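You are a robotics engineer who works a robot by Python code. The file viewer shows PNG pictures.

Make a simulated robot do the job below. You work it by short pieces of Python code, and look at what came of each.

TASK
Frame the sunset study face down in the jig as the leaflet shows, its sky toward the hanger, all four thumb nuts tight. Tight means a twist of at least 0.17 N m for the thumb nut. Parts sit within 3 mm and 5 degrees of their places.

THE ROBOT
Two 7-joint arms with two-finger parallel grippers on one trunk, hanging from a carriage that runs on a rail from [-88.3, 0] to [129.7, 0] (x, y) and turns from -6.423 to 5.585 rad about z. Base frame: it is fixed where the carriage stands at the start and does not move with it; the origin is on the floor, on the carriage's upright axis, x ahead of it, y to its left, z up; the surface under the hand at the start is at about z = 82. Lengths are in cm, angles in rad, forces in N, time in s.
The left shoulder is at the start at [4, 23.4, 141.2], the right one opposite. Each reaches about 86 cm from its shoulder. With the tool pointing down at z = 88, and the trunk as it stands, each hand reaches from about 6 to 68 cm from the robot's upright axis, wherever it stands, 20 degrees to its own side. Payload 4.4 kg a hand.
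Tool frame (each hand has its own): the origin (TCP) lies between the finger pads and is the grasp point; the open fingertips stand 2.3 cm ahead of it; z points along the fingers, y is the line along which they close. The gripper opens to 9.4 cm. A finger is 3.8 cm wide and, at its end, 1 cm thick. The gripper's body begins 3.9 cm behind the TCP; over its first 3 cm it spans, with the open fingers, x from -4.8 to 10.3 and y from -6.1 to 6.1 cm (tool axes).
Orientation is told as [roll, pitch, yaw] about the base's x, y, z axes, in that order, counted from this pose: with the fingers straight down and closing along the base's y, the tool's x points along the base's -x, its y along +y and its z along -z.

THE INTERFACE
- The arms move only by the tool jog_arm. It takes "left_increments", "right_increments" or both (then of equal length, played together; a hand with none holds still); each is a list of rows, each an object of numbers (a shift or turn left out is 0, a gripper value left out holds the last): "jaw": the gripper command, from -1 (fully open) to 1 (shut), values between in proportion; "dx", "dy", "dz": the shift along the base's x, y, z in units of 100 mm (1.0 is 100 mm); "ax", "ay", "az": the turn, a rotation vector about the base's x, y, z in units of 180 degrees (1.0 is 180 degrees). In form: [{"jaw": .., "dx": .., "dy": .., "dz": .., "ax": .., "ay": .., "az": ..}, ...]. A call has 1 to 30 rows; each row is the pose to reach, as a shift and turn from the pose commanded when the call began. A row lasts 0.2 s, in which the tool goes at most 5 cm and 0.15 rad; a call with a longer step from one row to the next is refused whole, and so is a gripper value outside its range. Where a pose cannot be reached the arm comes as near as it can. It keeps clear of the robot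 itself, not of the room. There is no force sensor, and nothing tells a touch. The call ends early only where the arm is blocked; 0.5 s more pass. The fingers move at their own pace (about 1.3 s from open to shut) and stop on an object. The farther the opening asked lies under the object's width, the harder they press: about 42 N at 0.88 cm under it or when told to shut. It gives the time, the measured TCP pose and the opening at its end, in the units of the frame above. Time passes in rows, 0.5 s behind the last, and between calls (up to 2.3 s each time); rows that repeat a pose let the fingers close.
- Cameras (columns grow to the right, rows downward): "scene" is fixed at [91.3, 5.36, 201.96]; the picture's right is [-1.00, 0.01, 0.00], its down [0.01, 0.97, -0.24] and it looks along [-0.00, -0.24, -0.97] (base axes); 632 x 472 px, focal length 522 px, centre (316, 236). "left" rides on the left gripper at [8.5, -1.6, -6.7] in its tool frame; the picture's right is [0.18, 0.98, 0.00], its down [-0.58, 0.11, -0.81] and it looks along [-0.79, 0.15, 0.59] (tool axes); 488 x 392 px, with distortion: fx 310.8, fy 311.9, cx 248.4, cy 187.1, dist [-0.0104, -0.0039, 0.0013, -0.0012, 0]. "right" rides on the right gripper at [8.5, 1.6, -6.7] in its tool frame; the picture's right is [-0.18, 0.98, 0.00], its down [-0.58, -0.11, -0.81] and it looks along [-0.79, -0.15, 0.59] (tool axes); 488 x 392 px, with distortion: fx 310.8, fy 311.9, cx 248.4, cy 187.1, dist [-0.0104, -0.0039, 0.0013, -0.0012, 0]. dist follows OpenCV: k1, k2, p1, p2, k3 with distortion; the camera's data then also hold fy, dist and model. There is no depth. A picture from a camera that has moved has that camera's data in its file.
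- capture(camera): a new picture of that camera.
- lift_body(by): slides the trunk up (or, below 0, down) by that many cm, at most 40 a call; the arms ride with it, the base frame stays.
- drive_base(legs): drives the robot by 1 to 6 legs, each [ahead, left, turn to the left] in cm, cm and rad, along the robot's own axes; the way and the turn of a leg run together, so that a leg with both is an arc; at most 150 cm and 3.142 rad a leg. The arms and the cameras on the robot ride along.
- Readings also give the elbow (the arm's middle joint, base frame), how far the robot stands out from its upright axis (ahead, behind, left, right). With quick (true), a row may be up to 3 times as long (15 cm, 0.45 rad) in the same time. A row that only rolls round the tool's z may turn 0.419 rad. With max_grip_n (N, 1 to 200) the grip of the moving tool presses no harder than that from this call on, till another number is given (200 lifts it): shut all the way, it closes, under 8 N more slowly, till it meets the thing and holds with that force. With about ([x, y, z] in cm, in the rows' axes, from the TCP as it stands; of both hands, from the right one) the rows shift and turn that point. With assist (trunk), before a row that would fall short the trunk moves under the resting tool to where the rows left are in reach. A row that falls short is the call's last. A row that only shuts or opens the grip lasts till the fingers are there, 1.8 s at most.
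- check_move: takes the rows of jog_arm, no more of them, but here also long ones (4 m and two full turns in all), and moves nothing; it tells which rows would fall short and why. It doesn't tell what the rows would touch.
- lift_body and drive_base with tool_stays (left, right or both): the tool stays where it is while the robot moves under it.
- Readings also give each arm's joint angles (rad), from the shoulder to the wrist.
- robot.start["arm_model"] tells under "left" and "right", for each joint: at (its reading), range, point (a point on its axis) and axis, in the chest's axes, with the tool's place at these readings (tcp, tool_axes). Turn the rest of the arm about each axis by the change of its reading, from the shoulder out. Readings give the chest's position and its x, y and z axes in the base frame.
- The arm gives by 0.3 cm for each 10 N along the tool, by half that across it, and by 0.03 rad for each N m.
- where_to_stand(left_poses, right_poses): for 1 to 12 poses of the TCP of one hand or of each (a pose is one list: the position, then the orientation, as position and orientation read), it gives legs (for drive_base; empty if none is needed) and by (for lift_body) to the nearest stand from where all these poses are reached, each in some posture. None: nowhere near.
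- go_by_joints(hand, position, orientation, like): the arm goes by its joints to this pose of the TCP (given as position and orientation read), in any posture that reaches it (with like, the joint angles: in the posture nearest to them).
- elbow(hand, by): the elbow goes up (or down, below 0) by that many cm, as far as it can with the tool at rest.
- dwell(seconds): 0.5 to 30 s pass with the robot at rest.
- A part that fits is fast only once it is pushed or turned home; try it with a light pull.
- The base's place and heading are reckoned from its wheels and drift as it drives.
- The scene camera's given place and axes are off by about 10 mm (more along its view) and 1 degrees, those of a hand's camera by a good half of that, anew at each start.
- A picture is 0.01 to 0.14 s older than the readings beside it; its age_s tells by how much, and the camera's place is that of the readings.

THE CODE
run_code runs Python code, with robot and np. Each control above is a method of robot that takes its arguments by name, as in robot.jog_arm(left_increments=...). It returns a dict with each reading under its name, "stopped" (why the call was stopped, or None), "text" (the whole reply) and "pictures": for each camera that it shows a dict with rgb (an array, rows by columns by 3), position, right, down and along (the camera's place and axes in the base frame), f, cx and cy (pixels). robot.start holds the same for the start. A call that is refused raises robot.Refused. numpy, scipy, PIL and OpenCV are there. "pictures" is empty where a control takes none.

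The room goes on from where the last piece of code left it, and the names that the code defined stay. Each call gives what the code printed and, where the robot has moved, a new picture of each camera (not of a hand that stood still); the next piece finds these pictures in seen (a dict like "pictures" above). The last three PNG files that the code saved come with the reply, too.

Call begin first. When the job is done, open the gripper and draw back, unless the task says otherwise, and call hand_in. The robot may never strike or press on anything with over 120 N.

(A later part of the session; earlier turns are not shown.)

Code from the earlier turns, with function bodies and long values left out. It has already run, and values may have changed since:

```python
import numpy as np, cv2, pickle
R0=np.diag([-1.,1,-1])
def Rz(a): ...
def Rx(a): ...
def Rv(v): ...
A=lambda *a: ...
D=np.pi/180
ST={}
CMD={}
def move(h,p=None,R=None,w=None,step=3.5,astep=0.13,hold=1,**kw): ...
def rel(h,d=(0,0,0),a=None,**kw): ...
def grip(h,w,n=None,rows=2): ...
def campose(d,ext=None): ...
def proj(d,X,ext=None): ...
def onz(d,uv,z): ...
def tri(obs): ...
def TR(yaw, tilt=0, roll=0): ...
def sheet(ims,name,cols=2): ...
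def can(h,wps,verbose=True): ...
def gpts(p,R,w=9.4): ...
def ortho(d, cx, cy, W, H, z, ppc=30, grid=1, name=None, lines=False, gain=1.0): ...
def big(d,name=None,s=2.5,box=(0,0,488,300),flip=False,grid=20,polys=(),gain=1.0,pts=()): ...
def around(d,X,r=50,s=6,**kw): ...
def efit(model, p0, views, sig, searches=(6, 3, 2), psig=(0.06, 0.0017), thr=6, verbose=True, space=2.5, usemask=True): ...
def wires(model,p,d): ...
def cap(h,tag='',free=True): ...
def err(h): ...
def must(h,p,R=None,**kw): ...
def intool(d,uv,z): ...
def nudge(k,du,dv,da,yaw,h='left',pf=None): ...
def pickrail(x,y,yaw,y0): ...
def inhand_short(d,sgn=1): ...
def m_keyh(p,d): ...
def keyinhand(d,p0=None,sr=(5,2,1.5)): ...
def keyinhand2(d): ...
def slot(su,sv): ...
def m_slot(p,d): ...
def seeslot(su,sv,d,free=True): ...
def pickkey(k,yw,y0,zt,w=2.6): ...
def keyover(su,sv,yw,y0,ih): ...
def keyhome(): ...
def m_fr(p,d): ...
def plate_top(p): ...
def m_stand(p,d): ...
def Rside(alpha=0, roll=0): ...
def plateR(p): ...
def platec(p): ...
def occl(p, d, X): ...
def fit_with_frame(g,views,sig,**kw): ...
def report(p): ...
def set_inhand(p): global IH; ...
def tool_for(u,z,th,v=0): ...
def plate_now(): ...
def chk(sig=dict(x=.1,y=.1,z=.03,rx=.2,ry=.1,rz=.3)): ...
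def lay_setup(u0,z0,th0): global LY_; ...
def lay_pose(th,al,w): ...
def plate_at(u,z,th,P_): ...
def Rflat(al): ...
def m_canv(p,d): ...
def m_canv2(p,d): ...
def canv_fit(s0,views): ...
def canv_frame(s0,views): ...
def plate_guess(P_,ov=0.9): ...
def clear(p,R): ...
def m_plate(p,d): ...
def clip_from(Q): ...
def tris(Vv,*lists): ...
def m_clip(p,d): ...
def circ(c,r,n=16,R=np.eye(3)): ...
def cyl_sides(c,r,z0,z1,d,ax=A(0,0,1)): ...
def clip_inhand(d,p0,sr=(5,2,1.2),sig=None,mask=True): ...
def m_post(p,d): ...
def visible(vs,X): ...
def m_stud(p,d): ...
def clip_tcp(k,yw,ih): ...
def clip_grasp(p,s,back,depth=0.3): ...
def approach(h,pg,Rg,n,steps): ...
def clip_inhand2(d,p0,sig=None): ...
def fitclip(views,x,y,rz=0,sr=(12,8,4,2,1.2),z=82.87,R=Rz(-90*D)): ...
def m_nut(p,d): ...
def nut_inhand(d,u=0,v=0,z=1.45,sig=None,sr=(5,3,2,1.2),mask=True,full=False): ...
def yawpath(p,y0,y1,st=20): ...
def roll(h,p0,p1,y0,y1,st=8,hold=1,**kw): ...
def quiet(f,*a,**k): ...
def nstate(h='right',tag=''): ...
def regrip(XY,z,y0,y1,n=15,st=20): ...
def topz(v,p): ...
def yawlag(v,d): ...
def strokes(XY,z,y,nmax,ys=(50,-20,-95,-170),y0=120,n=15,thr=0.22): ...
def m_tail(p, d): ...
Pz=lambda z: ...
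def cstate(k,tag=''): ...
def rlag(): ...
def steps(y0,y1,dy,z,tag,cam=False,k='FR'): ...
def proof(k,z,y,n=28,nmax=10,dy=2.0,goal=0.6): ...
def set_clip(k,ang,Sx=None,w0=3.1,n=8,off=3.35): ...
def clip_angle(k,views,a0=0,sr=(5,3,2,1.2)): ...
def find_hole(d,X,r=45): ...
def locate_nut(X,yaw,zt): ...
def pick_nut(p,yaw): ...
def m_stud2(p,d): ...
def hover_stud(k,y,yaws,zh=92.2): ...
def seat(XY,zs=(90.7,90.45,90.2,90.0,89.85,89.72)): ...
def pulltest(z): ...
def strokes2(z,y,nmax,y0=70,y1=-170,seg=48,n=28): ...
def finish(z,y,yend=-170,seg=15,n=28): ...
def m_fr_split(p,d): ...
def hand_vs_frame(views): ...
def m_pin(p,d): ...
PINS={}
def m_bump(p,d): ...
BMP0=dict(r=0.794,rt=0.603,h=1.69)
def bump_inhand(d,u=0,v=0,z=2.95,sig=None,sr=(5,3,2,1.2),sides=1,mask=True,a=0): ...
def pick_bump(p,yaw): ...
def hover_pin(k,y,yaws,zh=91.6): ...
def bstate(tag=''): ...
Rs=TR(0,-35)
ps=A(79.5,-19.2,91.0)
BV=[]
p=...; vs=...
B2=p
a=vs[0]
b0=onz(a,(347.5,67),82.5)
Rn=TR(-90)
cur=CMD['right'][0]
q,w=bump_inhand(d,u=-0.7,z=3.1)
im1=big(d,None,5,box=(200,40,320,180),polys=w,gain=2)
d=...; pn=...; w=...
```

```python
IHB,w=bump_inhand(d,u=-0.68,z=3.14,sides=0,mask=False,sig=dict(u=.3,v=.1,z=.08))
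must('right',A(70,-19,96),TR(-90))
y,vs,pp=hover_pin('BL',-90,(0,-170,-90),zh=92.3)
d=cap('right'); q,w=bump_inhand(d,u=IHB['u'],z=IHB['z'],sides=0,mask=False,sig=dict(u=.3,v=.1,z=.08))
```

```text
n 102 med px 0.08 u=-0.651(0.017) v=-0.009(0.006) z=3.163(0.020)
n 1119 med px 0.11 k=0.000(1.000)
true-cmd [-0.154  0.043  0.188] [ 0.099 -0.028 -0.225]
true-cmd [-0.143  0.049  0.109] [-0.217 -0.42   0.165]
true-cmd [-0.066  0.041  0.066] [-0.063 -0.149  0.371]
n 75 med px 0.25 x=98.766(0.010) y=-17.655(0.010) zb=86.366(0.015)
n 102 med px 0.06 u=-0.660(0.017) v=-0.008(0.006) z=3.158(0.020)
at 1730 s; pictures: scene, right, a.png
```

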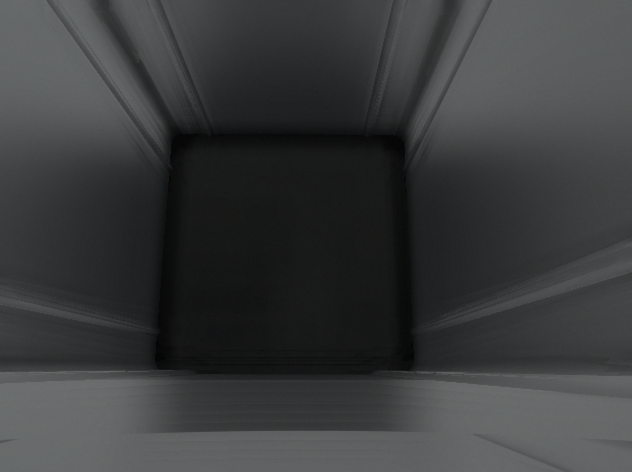

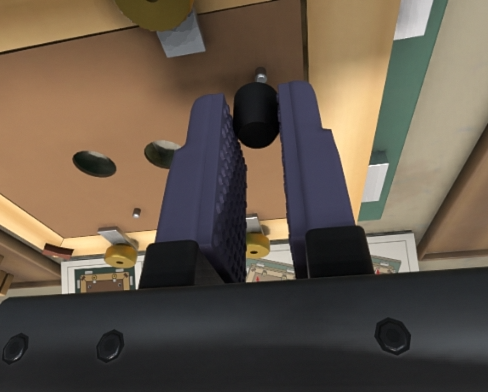

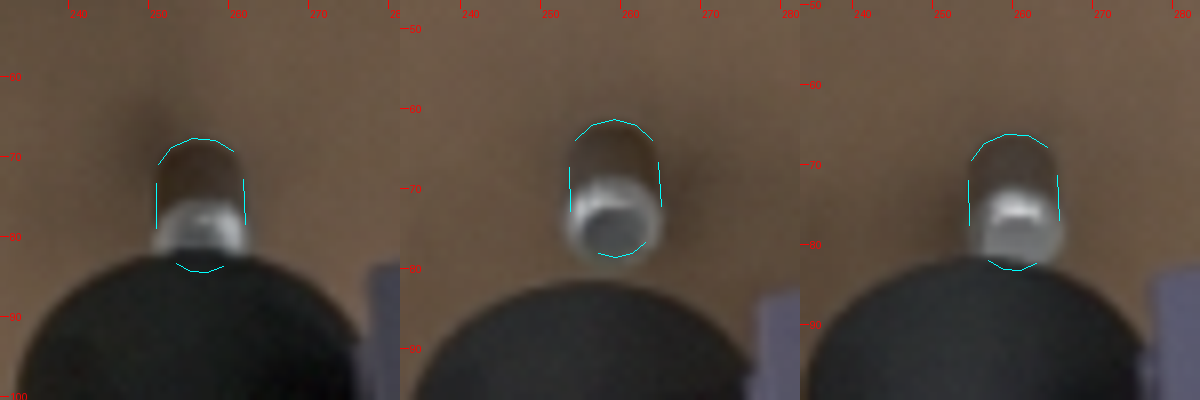

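```python
T=A(98.76,-17.65); XY=T+A(0.07,-0.655-0.02)
move('right',Pz(90.9),step=0.7,hold=2,free=False); d,v,p,w,B=bstate()
move('right',Pz(90.4),step=0.7,hold=2,free=False); d,v,p,w,B2_=bstate()
XY=XY+(T-(B[:2]+B2_[:2])/2)
for z in (90.15,89.95,89.8,89.65,89.5,89.35,89.2):
    move('right',Pz(z),step=0.6,hold=2,free=False); d,v,p,w,B=bstate()
    if v['t'][2]-z>0.25 or abs(p['z']-IHB['z'])>0.1: break
big(d,'a.png',5,box=(200,40,320,180),polys=w,gain=2)
```

```text
z cmd 90.90 t-c [-0.09  0.02  0.09] in hand -0.66 -0.01 3.15 base [ 98.74 -17.65  87.83] w 1.52 read [-0.04  -0.025  0.11 ]
 z cmd 90.40 t-c [-0.07 -0.02  0.08] in hand -0.67 -0.00 3.14 base [ 98.77 -17.68  87.34] w 1.52 read [ 0.02  -0.055  0.05 ]
 z cmd 90.15 t-c [-0.09 -0.01  0.07] in hand -0.68 -0.00 3.13 base [ 98.75 -17.64  87.09] w 1.52 read [-0.035 -0.118 -0.11 ]
 z cmd 89.95 t-c [-0.09  0.    0.08] in hand -0.69 -0.00 3.13 base [ 98.75 -17.62  86.9 ] w 1.52 read [-0.035 -0.028  0.12 ]
 z cmd 89.80 t-c [-0.09 -0.01  0.07] in hand -0.69 -0.00 3.12 base [ 98.74 -17.63  86.74] w 1.52 read [ 0.065 -0.048  0.1  ]
 z cmd 89.65 t-c [-0.09 -0.    0.11] in hand -0.69 0.00 3.12 base [ 98.75 -17.63  86.64] w 1.52 read [ 0.045 -0.008 -0.01 ]
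 z cmd 89.50 t-c [-0.08  0.07  0.11] in hand -0.69 -0.00 3.11 base [ 98.76 -17.55  86.5 ] w 1.52 read [-0.085  0.102  0.05 ]
 z cmd 89.35 t-c [-0.08  0.03  0.2 ] in hand -0.69 0.00 3.11 base [ 98.76 -17.59  86.43] w 1.52 read [0.065 0.012 0.2  ]
 z cmd 89.20 t-c [-0.07  0.03  0.34] in hand -0.69 -0.00 3.11 base [ 98.76 -17.59  86.43] w 1.52 read [0.065 0.002 0.33 ]
at 1737 s; pictures: scene, right, a.png
```

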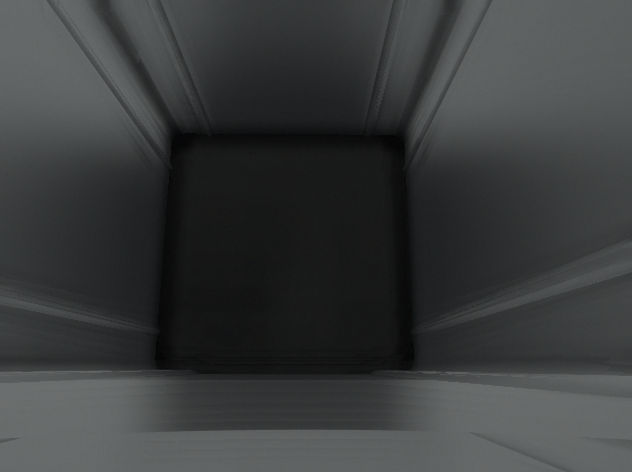

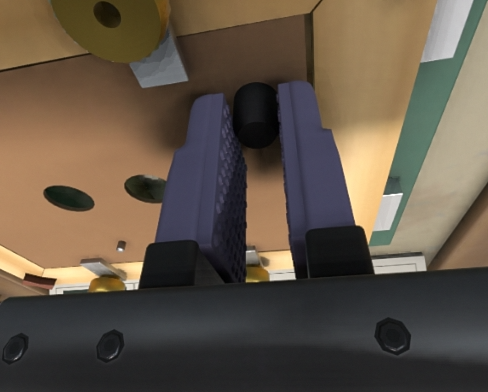

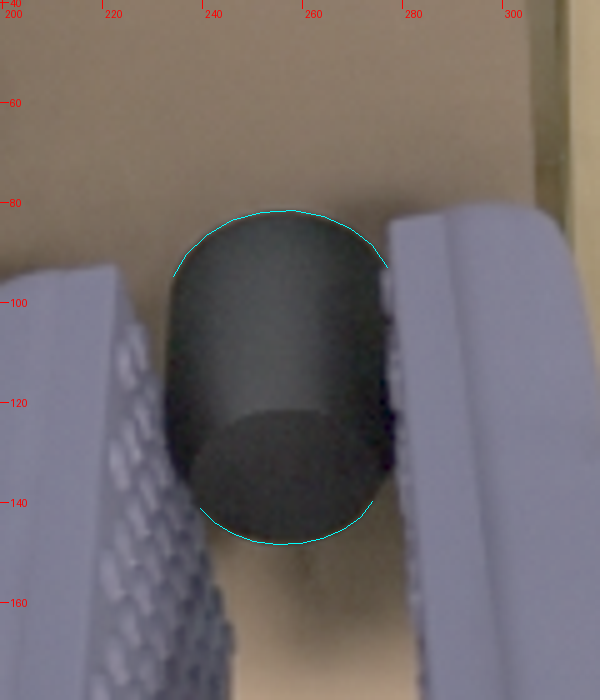

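```python
move('right',Pz(89.4),step=0.6,hold=1,free=False)
grip('right',2.4); move('right',Pz(92),step=1.2,hold=0)
grip('right',0,n=15)
def press(P,ztop,depths=(0.15,-0.1,-0.3,-0.5),yaw=-90):
    z0=ztop+2.3-0.08
    must('right',A(P[0],P[1],z0+2),TR(yaw),hold=1)
    for dz in depths:
        move('right',A(P[0],P[1],z0+dz),step=0.5,hold=2,free=False)
        d=cap('right',free=False); vs,_=quiet(hand_vs_frame,[d]); print(dz,'tip z %.2f'%(vs[0]['t'][2]-2.3),'t-c',np.round(vs[0]['t']-d['cmd'][0],2),'read',err('right')[0])
    move('right',A(P[0],P[1],z0+2),step=0.8,hold=0)
press(A(98.83,-17.65),88.1)
press(A(82.44,-17.62),88.1)
```

```text
0.15 tip z 88.28 t-c [-0.07  0.02  0.11] read [0.06 0.14 0.02]
-0.1 tip z 88.10 t-c [-0.08 -0.01  0.18] read [-0.14 -0.06  0.08]
-0.3 tip z 88.08 t-c [-0.07 -0.01  0.36] read [-0.14 -0.06  0.26]
-0.5 tip z 88.06 t-c [-0.06 -0.02  0.54] read [-0.13 -0.07  0.44]
0.15 tip z 88.25 t-c [0.02 0.01 0.08] read [0.13 0.01 0.07]
-0.1 tip z 88.12 t-c [ 0.01 -0.    0.2 ] read [-0.01  0.    0.13]
-0.3 tip z 88.10 t-c [ 0.01 -0.    0.38] read [-0.01  0.    0.31]
-0.5 tip z 88.08 t-c [ 0.   -0.01  0.56] read [-0.01  0.    0.49]
at 1752 s; pictures: scene, right
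```

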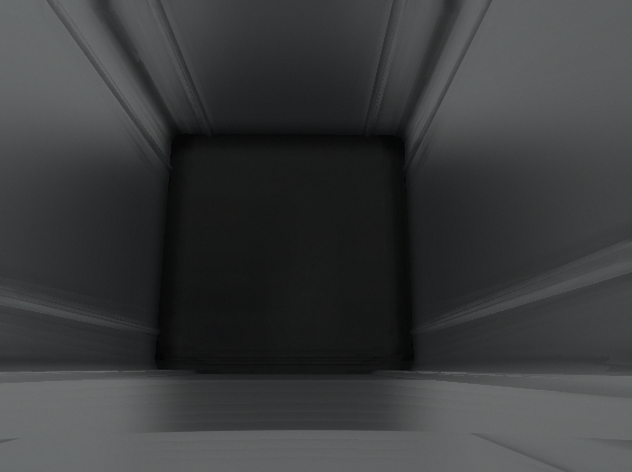

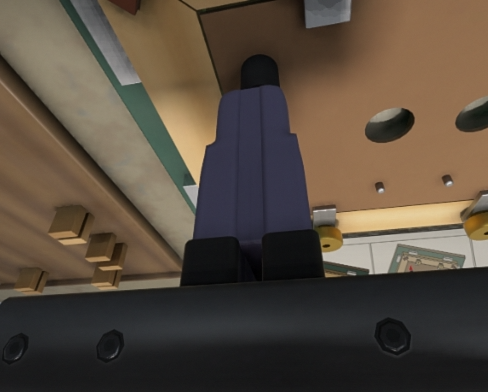

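```python
rel('right',(0,0,4)); grip('right',6.0)
must('right',A(58,-35,97),TR(-90))
HV=[]
for P,RR in [(A(53,-51,91),TR(-90)),(A(53,-54.5,90),TR(-90,12))]:
    print(clear(P,RR)); must('right',P,RR,hold=2); HV.append(cap('right'))
X=A(53,-55.5,82.5)
sheet([around(v,X,r=80,s=5,gain=1.3) for v in HV],'a.png',2)
```

```text
5.200000000000003
0.28267494324682474
at 1760 s; pictures: scene, right, a.png
```

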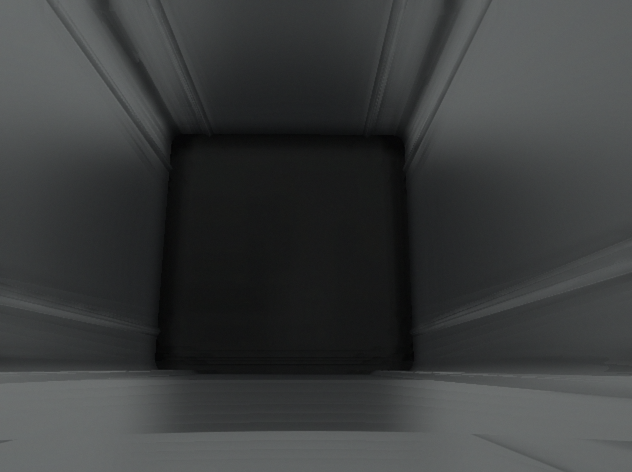

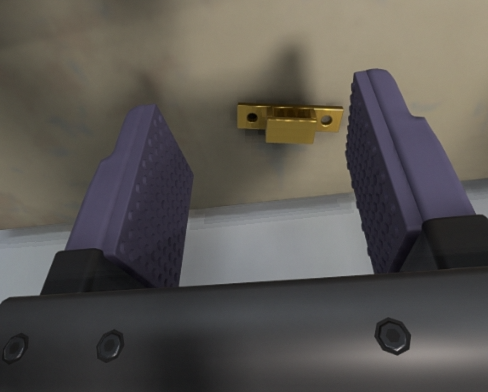

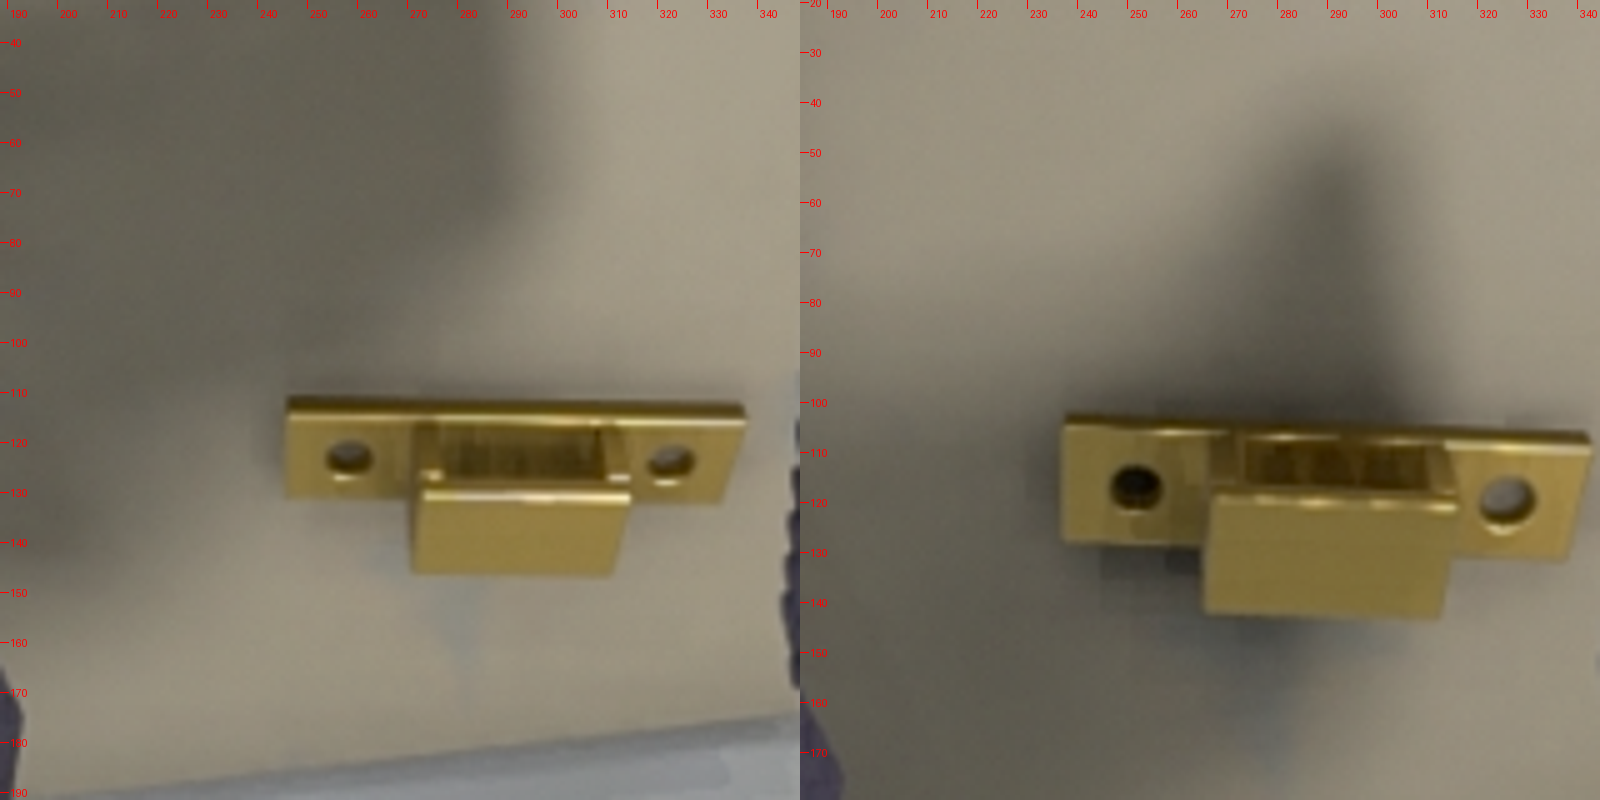

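```python
print(err('right'))
must('right',A(53,-52,92),TR(-90))
def m_hang(p,d):
    Rm=p.get('Rm',np.eye(3))@Rz(p['a']*D)@Rv(A(p.get('rx',0),p.get('ry',0),0)*D); c=A(p['x'],p['y'],p['z']); T=lambda *q:c+Rm@A(*q)
    out=[]; L,W,b,h=p['L']/2,p['W']/2,p['b']/2,p['h']
    cam=Rm.T@(campose(d)[0]-c)
    def hidden(q):
        # does the ray from q to the camera cross the bridge box?
        q=A(*q); t=np.linspace(0.02,1,25)[:,None]; e=(cam-q)/max(cam[2]-q[2],1e-3)*max(h-q[2],0); P=q+t*e
        return bool(np.any((abs(P[:,0])<b+0.03)&(abs(P[:,1])<W+0.03))) and q[2]<h-0.01
    for s in (-1,1):
        out.append((T(s*L,-W+.1,0),T(s*L,W-.1,0),None,not hidden((s*L,0,0))))
        for t in (-1,1):
            out.append((T(s*(b+.3),t*W,0),T(s*(L-.1),t*W,0),None,bool(p.get('ls',1)) and not hidden((s*(b+.4),t*W*1.1,0))))
        P=circ(A(s*p['hx'],0,0),p['hr']*1.015,12)
        out+=[(T(*a),T(*b_),None,not hidden((a+b_)/2)) for a,b_ in zip(P[:-1],P[1:])]
        out.append((T(s*b,-W+.1,h),T(s*b,W-.1,h),None,True))
        out.append((T(-b+.1,s*W,h),T(b-.1,s*W,h),None,bool(p.get('ls',1))))
    return out
h1=tri([(HV[0],(258.5,123)),(HV[1],(251.5,117))])[0]; h2=tri([(HV[0],(323,124)),(HV[1],(326,119.5))])[0]; print(h1,h2)
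h1=onz(HV[1],(251.5,117),82.33); h2=onz(HV[1],(326,119.5),82.33); print(h1,h2,np.linalg.norm(h1-h2))
c=(h1+h2)/2; a0=np.arctan2(h2[1]-h1[1],h2[0]-h1[0])/D
p,vs=efit(m_hang,dict(x=c[0],y=c[1],z=82.33,a=a0,L=5.6,W=1.5,b=2.4,h=1.15,hx=2.0,hr=0.28),HV,dict(x=.3,y=.3,z=.05,a=3,L=.3,W=.2,b=.2,h=.3,hx=.02,hr=.05),searches=(5,3,2,1.2),psig=(0.04,0.002),space=1.0); HG=p
sheet([around(v,c,r=65,s=6,gain=1.3,polys=wires(m_hang,p,v)) for v in vs],'a.png',2)
for uv in [(200,209),(340,194)]: print(onz(vs[1],uv,82.03))
big(vs[1],'b.png',3,box=(150,150,400,290))
```

```text
(array([-0.09, -0.09,  0.13]), array([ 0.204, -0.168,  0.067]))
[ 52.127 -56.536  82.128] [ 56.09  -57.306  82.173]
[ 52.092 -56.429  82.33 ] [ 56.021 -57.209  82.33 ] 4.00505076832553
n 496 med px 0.11 x=54.105(0.031) y=-56.814(0.049) z=82.321(0.046) a=-11.617(0.145) L=5.587(0.024) W=1.403(0.008) b=2.476(0.016) h=1.286(0.009) hx=1.998(0.010) hr=0.280(0.006)
[ 47.231 -63.144  82.03 ]
[ 56.914 -63.105  82.03 ]
at 1761 s; pictures: scene, right, a.png, b.png
```

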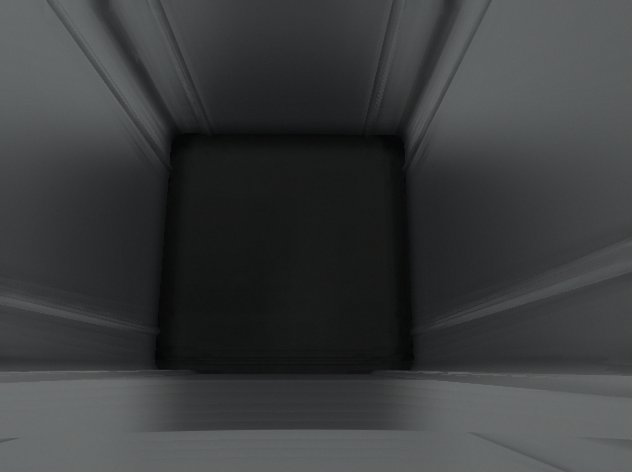

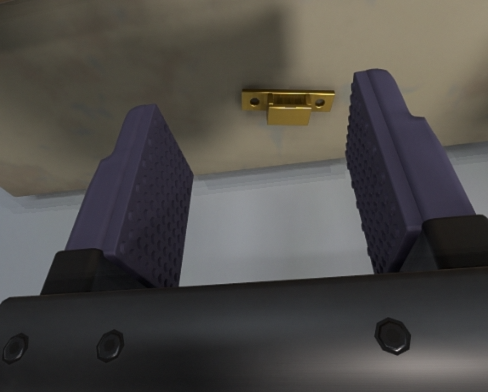

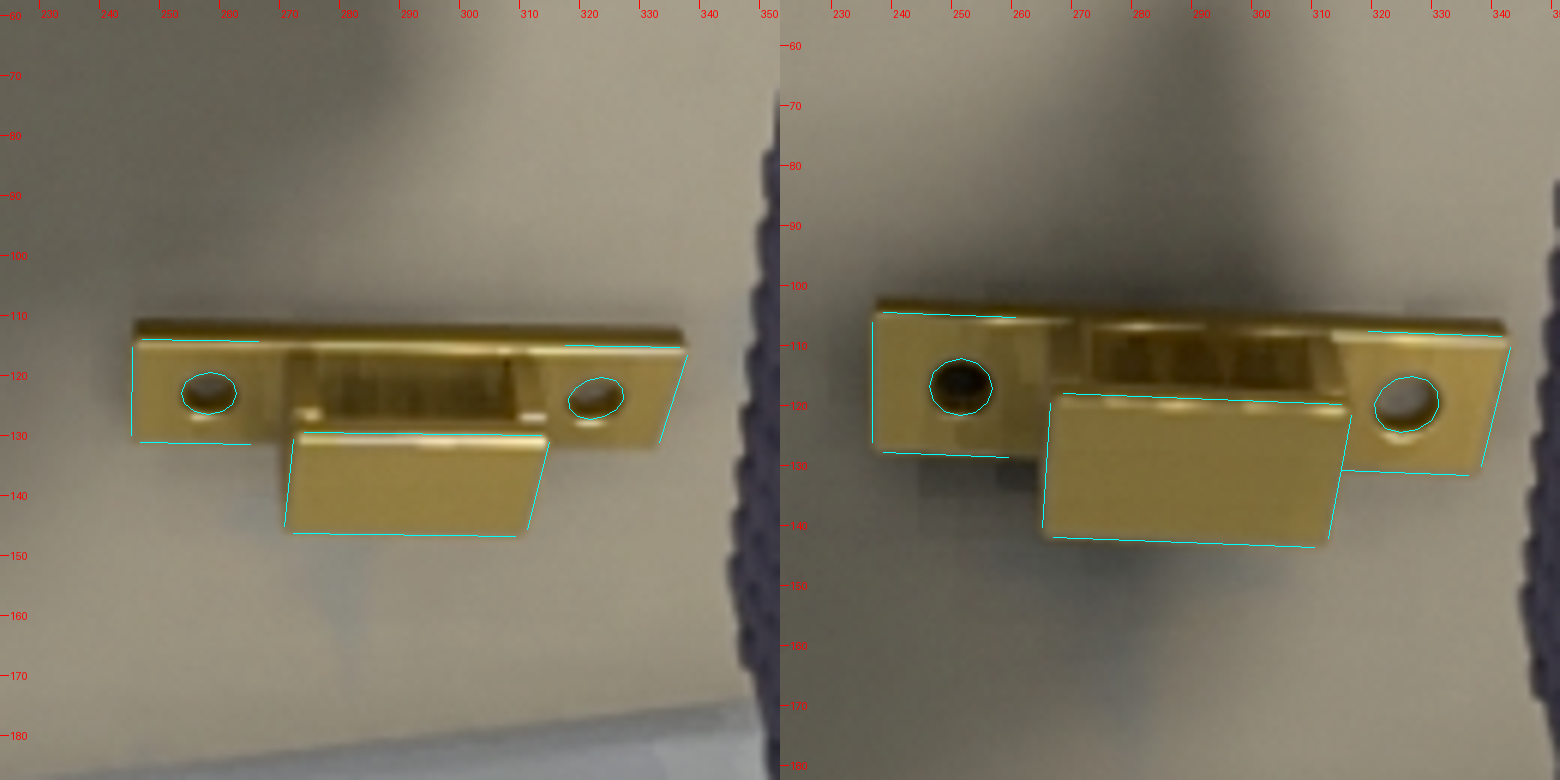

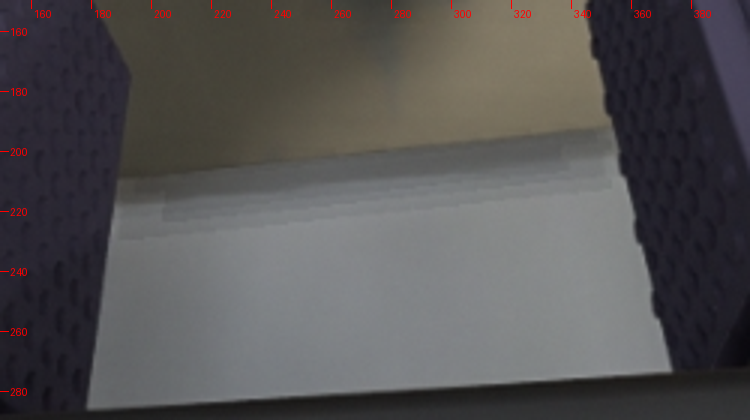

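```python
HG0={k:HG[k] for k in ('L','W','b','h','hx','hr')}
TILT=-10
Rg=TR(-90+HG['a'],TILT); ch=A(HG['x'],HG['y'],HG['z'])
pg=ch+A(0,0,0.45)-2.3*Rg[:,2]; print(pg,Rg[:,2])
G=gpts(pg,Rg); print('min y',G[:,1].min(),'min z',np.sort(G[:,2])[:10].round(1))
print(can('right',[(pg+A(0,0,4),Rg),(pg,Rg)]))
grip('right',3.6)
must('right',pg+A(0,0.5,4),Rg,hold=2); a=cap('right')
must('right',pg+A(0,0,1.6),Rg,hold=2); b=cap('right'); print(err('right'))
p,vs=efit(m_hang,dict(HG),[a,b],dict(x=.3,y=.3,z=.05,a=3),searches=(5,3,2,1.2),psig=(0.04,0.002),space=1.0)
sheet([big(v,None,4,box=(150,30,370,200),gain=1.3,polys=wires(m_hang,p,v)) for v in vs],'a.png',2)
```

```text
[ 54.185 -56.422  85.036] [-0.035 -0.17  -0.985]
min y -61.617673883097225 min z [82.4 82.4 83.1 83.1 87.1 87.1 89.7 89.7 89.8 90.1]
True
(array([0.155, 0.012, 0.154]), array([-0.161, -0.082, -0.006]))
n 553 med px 0.12 x=54.111(0.029) y=-56.851(0.031) z=82.360(0.026) a=-11.827(0.128)
at 1765 s; pictures: scene, right, a.png
```

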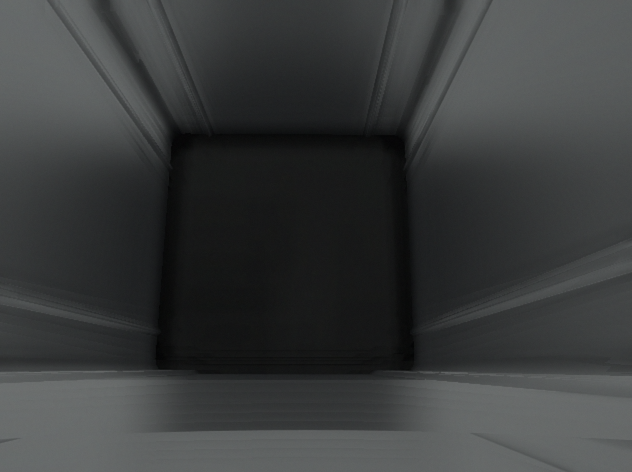

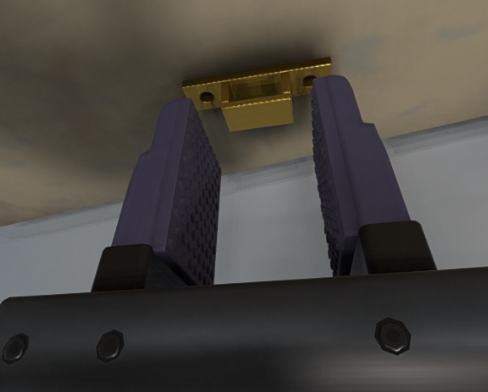

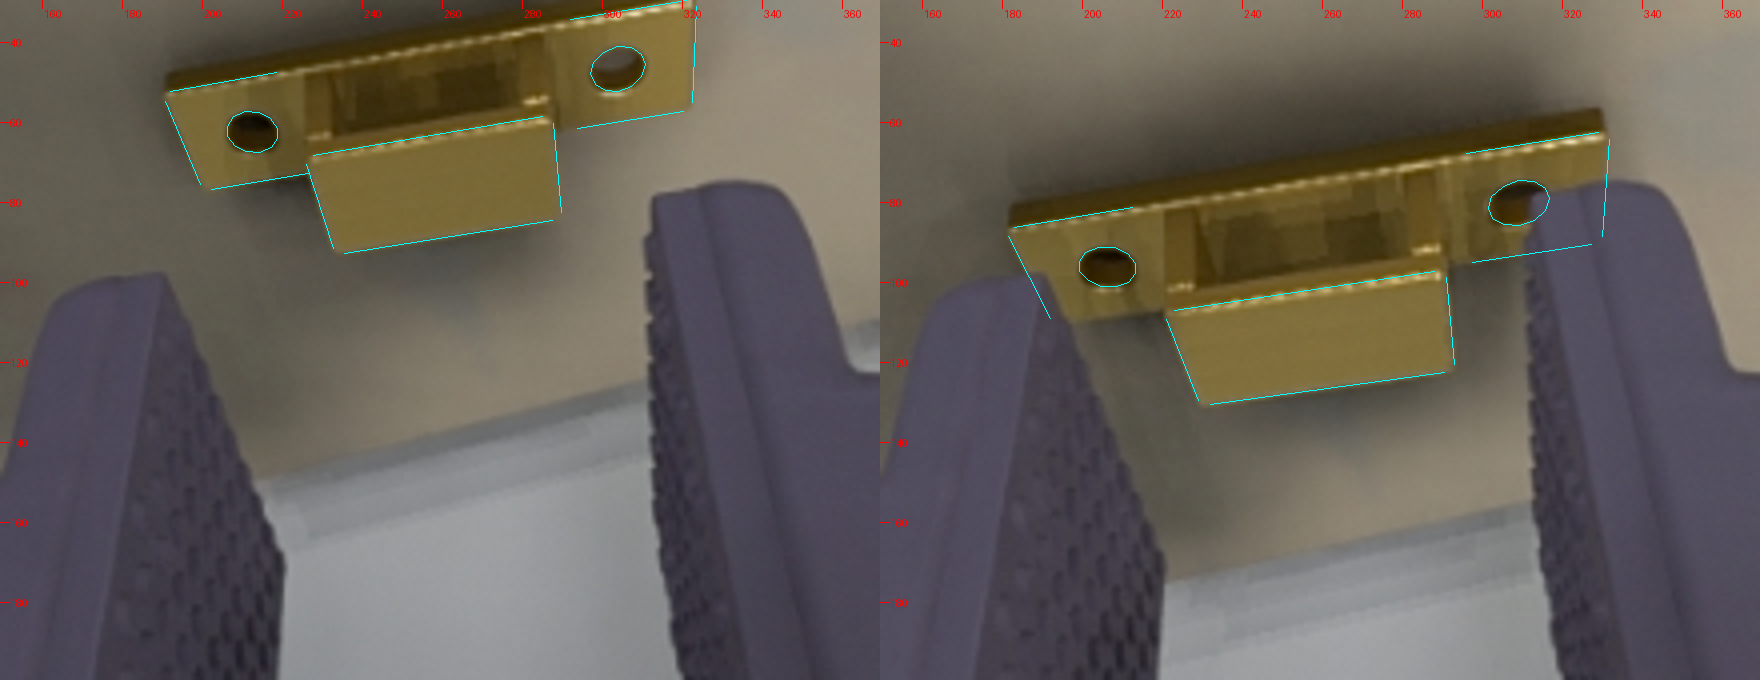

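```python
def hang_pose(t,R,p):
    Rl=R@TR(0,TILT).T
    return t+Rl@A(p['u'],p['v'],-p['z']), Rl@Rz((90+p['a'])*D)@Rx(p['b']*D)
def m_hang_in(p,d,ref):
    c,Rm=hang_pose(ref['t'],ref['R'],p); T=lambda *q:c+Rm@A(*q); L,W,b,h=HG0['L']/2,HG0['W']/2,HG0['b']/2,HG0['h']
    out=[(T(-b+.15,s*W,h),T(b-.35,s*W,h),None,True) for s in (-1,1)]
    out.append((T(-b+.1,W,0),T(b-.3,W,0),None,True))          # plate, near edge
    out.append((T(-b+.1,W,-0.28),T(b-.3,W,-0.28),None,bool(p.get('low',0))))
    out+=[(T(s*b,-W+.1,h),T(s*b,W-.1,h),None,bool(p.get('ends',0))) for s in (-1,1)]
    out+=[(T(s*L,0,0),T(s*L,W-.1,0),None,bool(p.get('pe',1))) for s in (-1,1)]
    return out
def hang_inhand(d,p0,sig,mask=False,sr=(4,2,1.2)):
    m=lambda p,dd:m_hang_in(p,dd,d)
    p,_=efit(m,p0,[d],sig,searches=sr,psig=(1e-4,1e-6),space=0.8,usemask=mask); return p,wires(m,p,d)
HG=p; Rg=TR(-90+HG['a'],TILT); ch=A(HG['x'],HG['y'],HG['z']); pg=ch+A(0,0,0.42)-2.3*Rg[:,2]-A(0.1,0,0.05)
approach('right',pg,Rg,A(0,0,1),(0.6,0))
d=cap('right',free=False)
q,w=hang_inhand(d,dict(u=0.4,v=0,z=2.72,a=0,b=0,ends=1,pe=0),dict(u=.2,v=.2,z=.1,a=1)); im1=big(d,None,4,box=(150,60,370,200),gain=1.3,polys=w)
if abs(q['v'])<0.3:
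    if abs(q['v'])>0.06: pg=pg+(Rg@R0)[:,1]*q['v']; move('right',pg,Rg,step=0.5,hold=2)
    grip('right',0,n=20); print('w',ST['right_grip_width'])
    move('right',pg+A(0,0.3,3),Rg,step=1.0,hold=1)
    must('right',A(56,-46,94),Rg,hold=2)
    d=cap('right'); IHH,w=hang_inhand(d,dict(q,v=0,ends=0,pe=0),dict(u=.2,z=.1,a=1))
sheet([im1,big(d,None,4,box=(150,60,370,200),gain=1.3,polys=w)],'a.png',2)
```

```text
0.6 [-0.023 -0.05  -0.055] along n -0.05 [-0.038 -0.05   0.194]
0 [0.027 0.05  0.205] along n 0.21 [ 0.018 -0.061  0.252]
n 150 med px 0.12 u=0.405(0.022) v=0.069(0.005) z=2.704(0.016) a=0.024(0.370)
w 2.4
n 114 med px 0.08 u=0.300(0.030) z=2.663(0.021) a=0.153(0.415)
at 1772 s; pictures: scene, right, a.png
```

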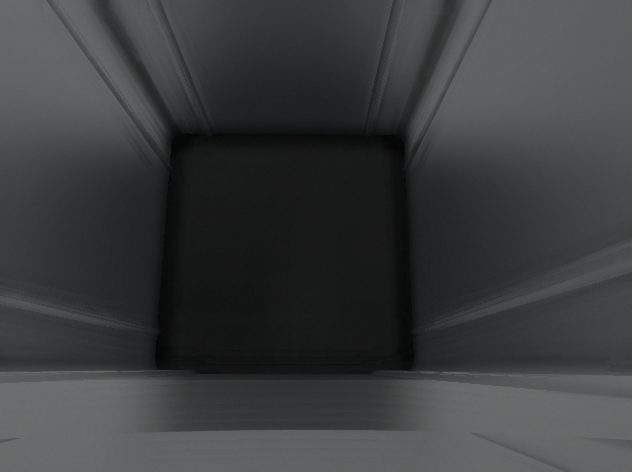

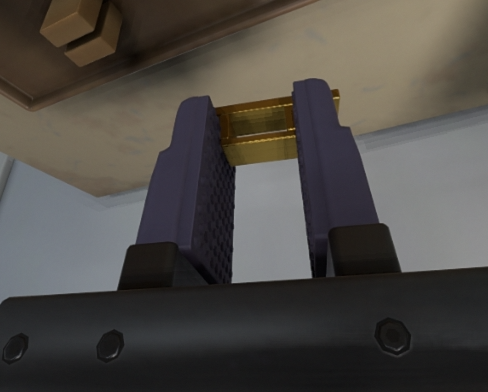

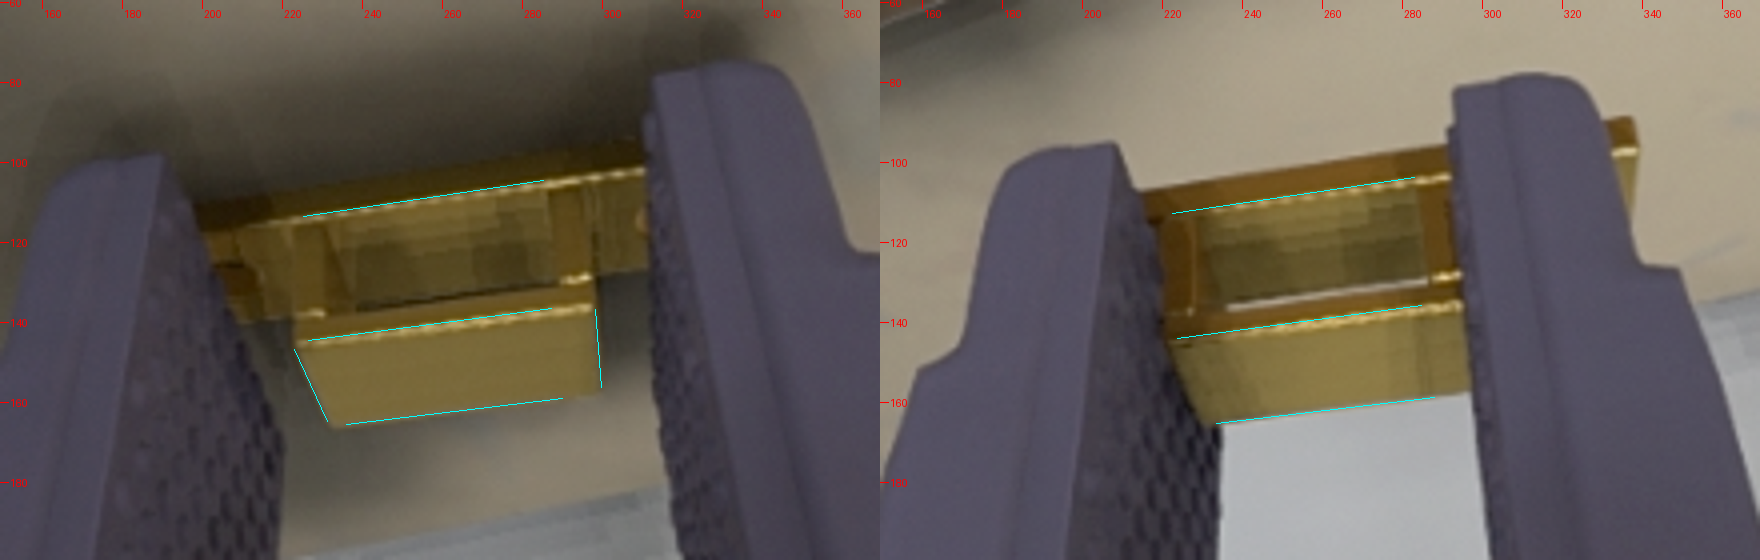

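```python
IHH,w=hang_inhand(d,dict(q,v=0,u=0.38,z=2.71,ends=0,pe=0),dict(u=.2,a=1)); print(IHH)
Rh=TR(-90.3,TILT); Cp=A(90.503,-26.952,86.38+0.29)
def tcp_for(C,Rh): 
    c,Rm=hang_pose(A(0,0,0),Rh,IHH); return C-c
ph=tcp_for(Cp,Rh); print(ph)
must('right',A(62,-32,97),Rh); must('right',ph+A(0,0,7),Rh)
DV=[]
for off,RR in [(A(0,0,4.0),TR(-60,TILT)),(A(0,0,4.0),TR(-120,TILT)),(A(0,0,3.8),Rh),(A(0,-1.2,2.6),Rh)]:
    must('right',ph+off,RR,hold=2); DV.append(cap('right'))
vs,m=hand_vs_frame(DV); ims=[]; PN={}
for k in ('HL','HR'):
    p,_=efit(m_pin,dict(PINS[k],zb=86.37,h=0.6,r=0.235),vs,dict(x=.15,y=.15,zb=0.03),searches=(3,2,1.2),psig=(0.01,0.0002),space=0.8); PN[k]=p
    ims+=[around(v,A(p['x'],p['y'],86.7),r=20,s=8,gain=1.4,polys=wires(m_pin,p,v)) for v in vs]
sheet(ims,'a.png',4)
```

```text
n 114 med px 0.17 u=0.364(0.005) a=0.257(0.423)
{'u': np.float64(0.3639257670112399), 'v': 0, 'z': 2.71, 'a': np.float64(0.2565857812263349), 'b': 0, 'ends': 0, 'pe': 0}
[ 90.505 -26.588  89.38 ]
n 1434 med px 0.07 k=0.000(1.000)
true-cmd [-0.089 -0.078  0.055] [ 0.028 -0.064 -0.124]
true-cmd [-0.039 -0.013  0.139] [ 0.159 -0.264  0.199]
true-cmd [-0.035  0.03   0.11 ] [0.01  0.102 0.017]
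true-cmd [-0.047  0.017  0.155] [-0.037  0.076  0.02 ]
n 115 med px 0.29 x=92.596(0.008) y=-27.004(0.017) zb=86.346(0.021)
n 115 med px 0.31 x=88.577(0.009) y=-26.976(0.018) zb=86.367(0.021)
at 1782 s; pictures: scene, right, a.png
```

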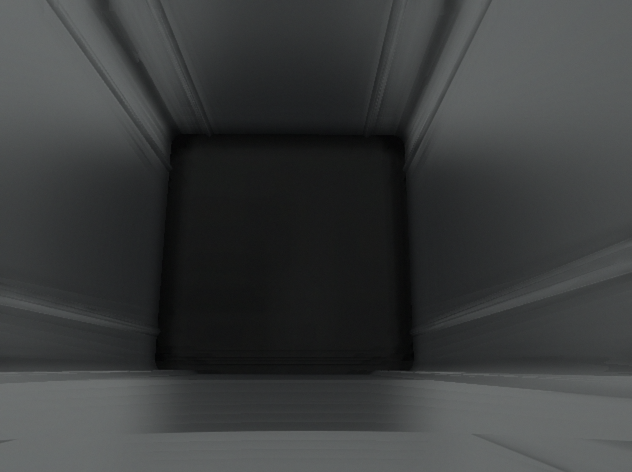

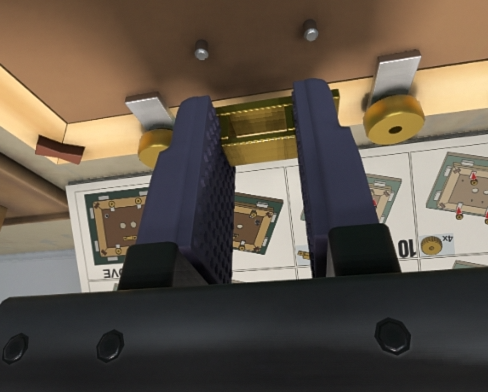

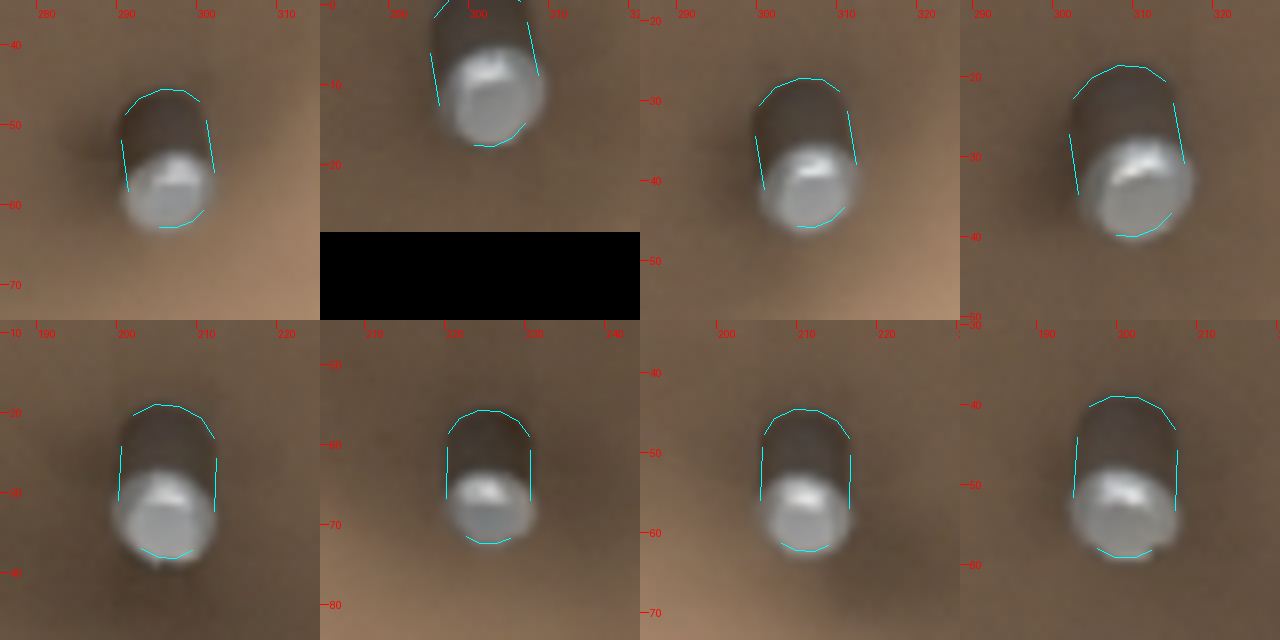

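```python
Rh=TR(-90.5,TILT); Cp=A(90.586,-26.98,86.37+0.29); ph=tcp_for(Cp,Rh)+A(0.04,-0.02,-0.1)
def hstate(tag=''):
    d=cap('right',free=False); vs,m=quiet(hand_vs_frame,[d]); v=vs[0]
    q,w=quiet(hang_inhand,d,dict(IHH),dict(u=.2,a=1))
    c,Rm=hang_pose(v['t'],v['R'],IHH)
    print(tag,'t-c',np.round(v['t']-d['cmd'][0],2),'hanger-target',np.round(c-Cp,2),'ang %.2f'%(np.arctan2(Rm[1,0],Rm[0,0])/D),'u %.2f a %.1f'%(q['u'],q['a']),'read',err('right')[0],ST['right_grip_width'])
    return d,v,c,q,w
move('right',ph+A(0,0,1.6),Rh,step=0.7,hold=2,free=False); d,v,c1,q,w=hstate(1.6)
move('right',ph+A(0,0,0.95),Rh,step=0.7,hold=2,free=False); d,v,c2,q,w=hstate(0.95)
ph[:2]+=Cp[:2]-(c1[:2]+2*c2[:2])/3
for dz in (0.75,0.55,0.4,0.25,0.1,0.0):
    move('right',ph+A(0,0,dz),Rh,step=0.6,hold=2,free=False); d,v,c,q,w=hstate(dz)
    if v['t'][2]-d['cmd'][0][2]>0.27 or abs(q['u']-IHH['u'])>0.08: break
big(d,'a.png',4,box=(150,40,370,200),gain=1.3,polys=w)
```

```text
1.6 t-c [-0.08 -0.05  0.17] hanger-target [-0.04 -0.07  1.67] ang -0.12 u 0.36 a 0.1 read [-0.099 -0.084  0.15 ] 2.39
0.95 t-c [-0.07  0.05  0.14] hanger-target [-0.04  0.03  0.99] ang -0.01 u 0.36 a 0.1 read [-0.019  0.056  0.02 ] 2.39
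0.75 t-c [0.   0.   0.06] hanger-target [ 0.08 -0.01  0.71] ang -0.09 u 0.36 a 0.0 read [-0.008 -0.045  0.1  ] 2.39
0.55 t-c [-0.01  0.02  0.21] hanger-target [0.06 0.01 0.66] ang -0.08 u 0.36 a 0.1 read [0.002 0.025 0.19 ] 2.39
0.4 t-c [-0.02  0.04  0.11] hanger-target [0.06 0.02 0.41] ang -0.08 u 0.36 a 0.1 read [0.052 0.055 0.06 ] 2.39
0.25 t-c [-0.04  0.05  0.13] hanger-target [0.04 0.03 0.28] ang -0.07 u 0.36 a 0.1 read [ 0.052 -0.015  0.07 ] 2.39
0.1 t-c [-0.05  0.05  0.14] hanger-target [0.04 0.02 0.14] ang 0.03 u 0.37 a -0.1 read [-0.028 -0.035  0.08 ] 2.4
0.0 t-c [-0.05  0.04  0.24] hanger-target [0.03 0.02 0.14] ang 0.03 u 0.37 a -0.1 read [-0.028 -0.035  0.17 ] 2.39
at 1788 s; pictures: scene, right, a.png
```

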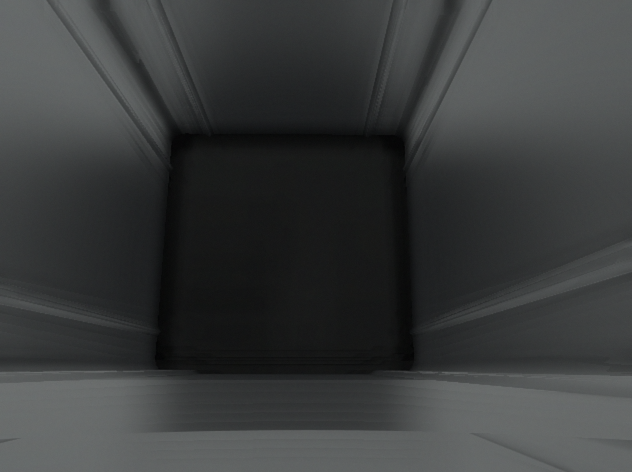

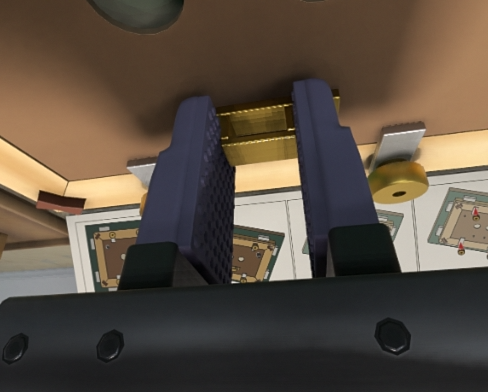

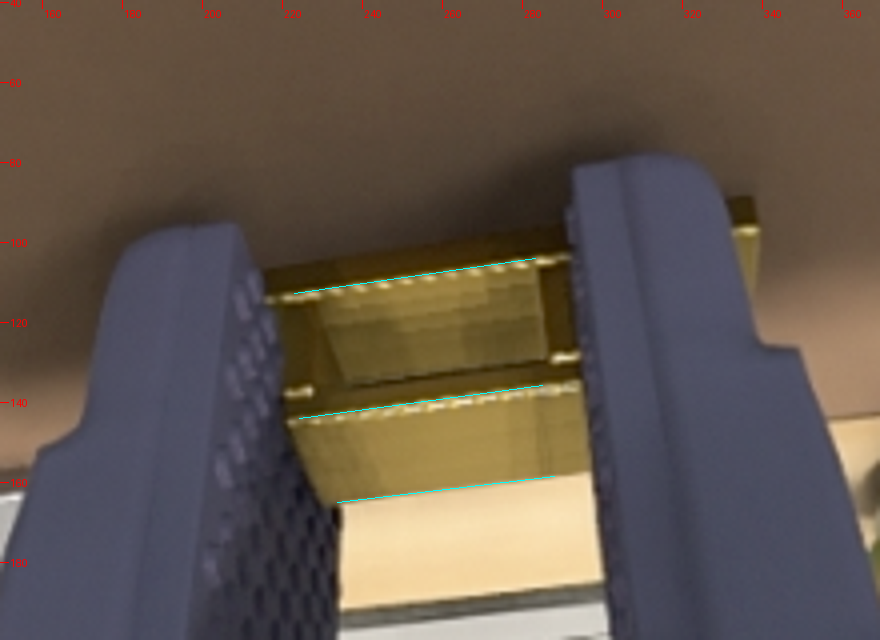

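```python
for dz in (-0.15,-0.3):
    move('right',ph+A(0,0,dz),Rh,step=0.6,hold=2,free=False); d,v,c,q,w=hstate(dz)
move('right',ph+A(0,0,0.08),Rh,step=0.6,hold=1,free=False)
grip('right',3.6); move('right',ph+A(0,0,2.5),Rh,step=1,hold=1)
grip('right',9.3)
must('right',A(90.6,-26.5,92),TR(-90),hold=2); a=cap('right')
Rs=TR(-90,-30); ps=A(90.6,-24.5,91.6); print(clear(ps,Rs), gpts(ps,Rs)[:,2].min())
must('right',ps+A(0,0,1.5),Rs,hold=2); b=cap('right')
vs,m=hand_vs_frame([a,b])
p,_=efit(m_hang,dict(HG0,x=90.6,y=-26.97,z=86.75,a=-0.2),vs,dict(x=.2,y=.2,z=.2,a=2,rx=3,ry=3),searches=(4,2,1.2),psig=(0.01,0.0002),space=1.0) if False else efit(m_hang,dict(HG0,x=90.6,y=-26.97,z=86.75,a=-0.2,rx=0,ry=0),vs,dict(x=.2,y=.2,z=.2,a=2,rx=3,ry=3),searches=(4,2,1.2),psig=(0.01,0.0002),space=1.0)
sheet([around(v,A(90.6,-27,87.2),r=85,s=5,gain=1.3) for v in vs],'a.png',2)
```

```text
-0.15 t-c [-0.06  0.03  0.38] hanger-target [0.02 0.01 0.13] ang 0.03 u 0.37 a -0.1 read [-0.028 -0.035  0.32 ] 2.39
-0.3 t-c [-0.07  0.03  0.52] hanger-target [0.02 0.01 0.12] ang 0.03 u 0.37 a -0.1 read [-0.028 -0.035  0.46 ] 2.39
1.1581415712957863 88.65814157129579
n 744 med px 0.13 k=0.000(1.000)
true-cmd [-0.087  0.03   0.151] [-0.117 -0.161  0.106]
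true-cmd [-0.048  0.044  0.099] [-0.319 -0.206  0.149]
n 606 med px 0.15 x=90.602(0.008) y=-26.989(0.014) z=86.785(0.012) a=-0.424(0.151) rx=-0.122(0.160) ry=0.011(0.137)
at 1795 s; pictures: scene, right, a.png
```

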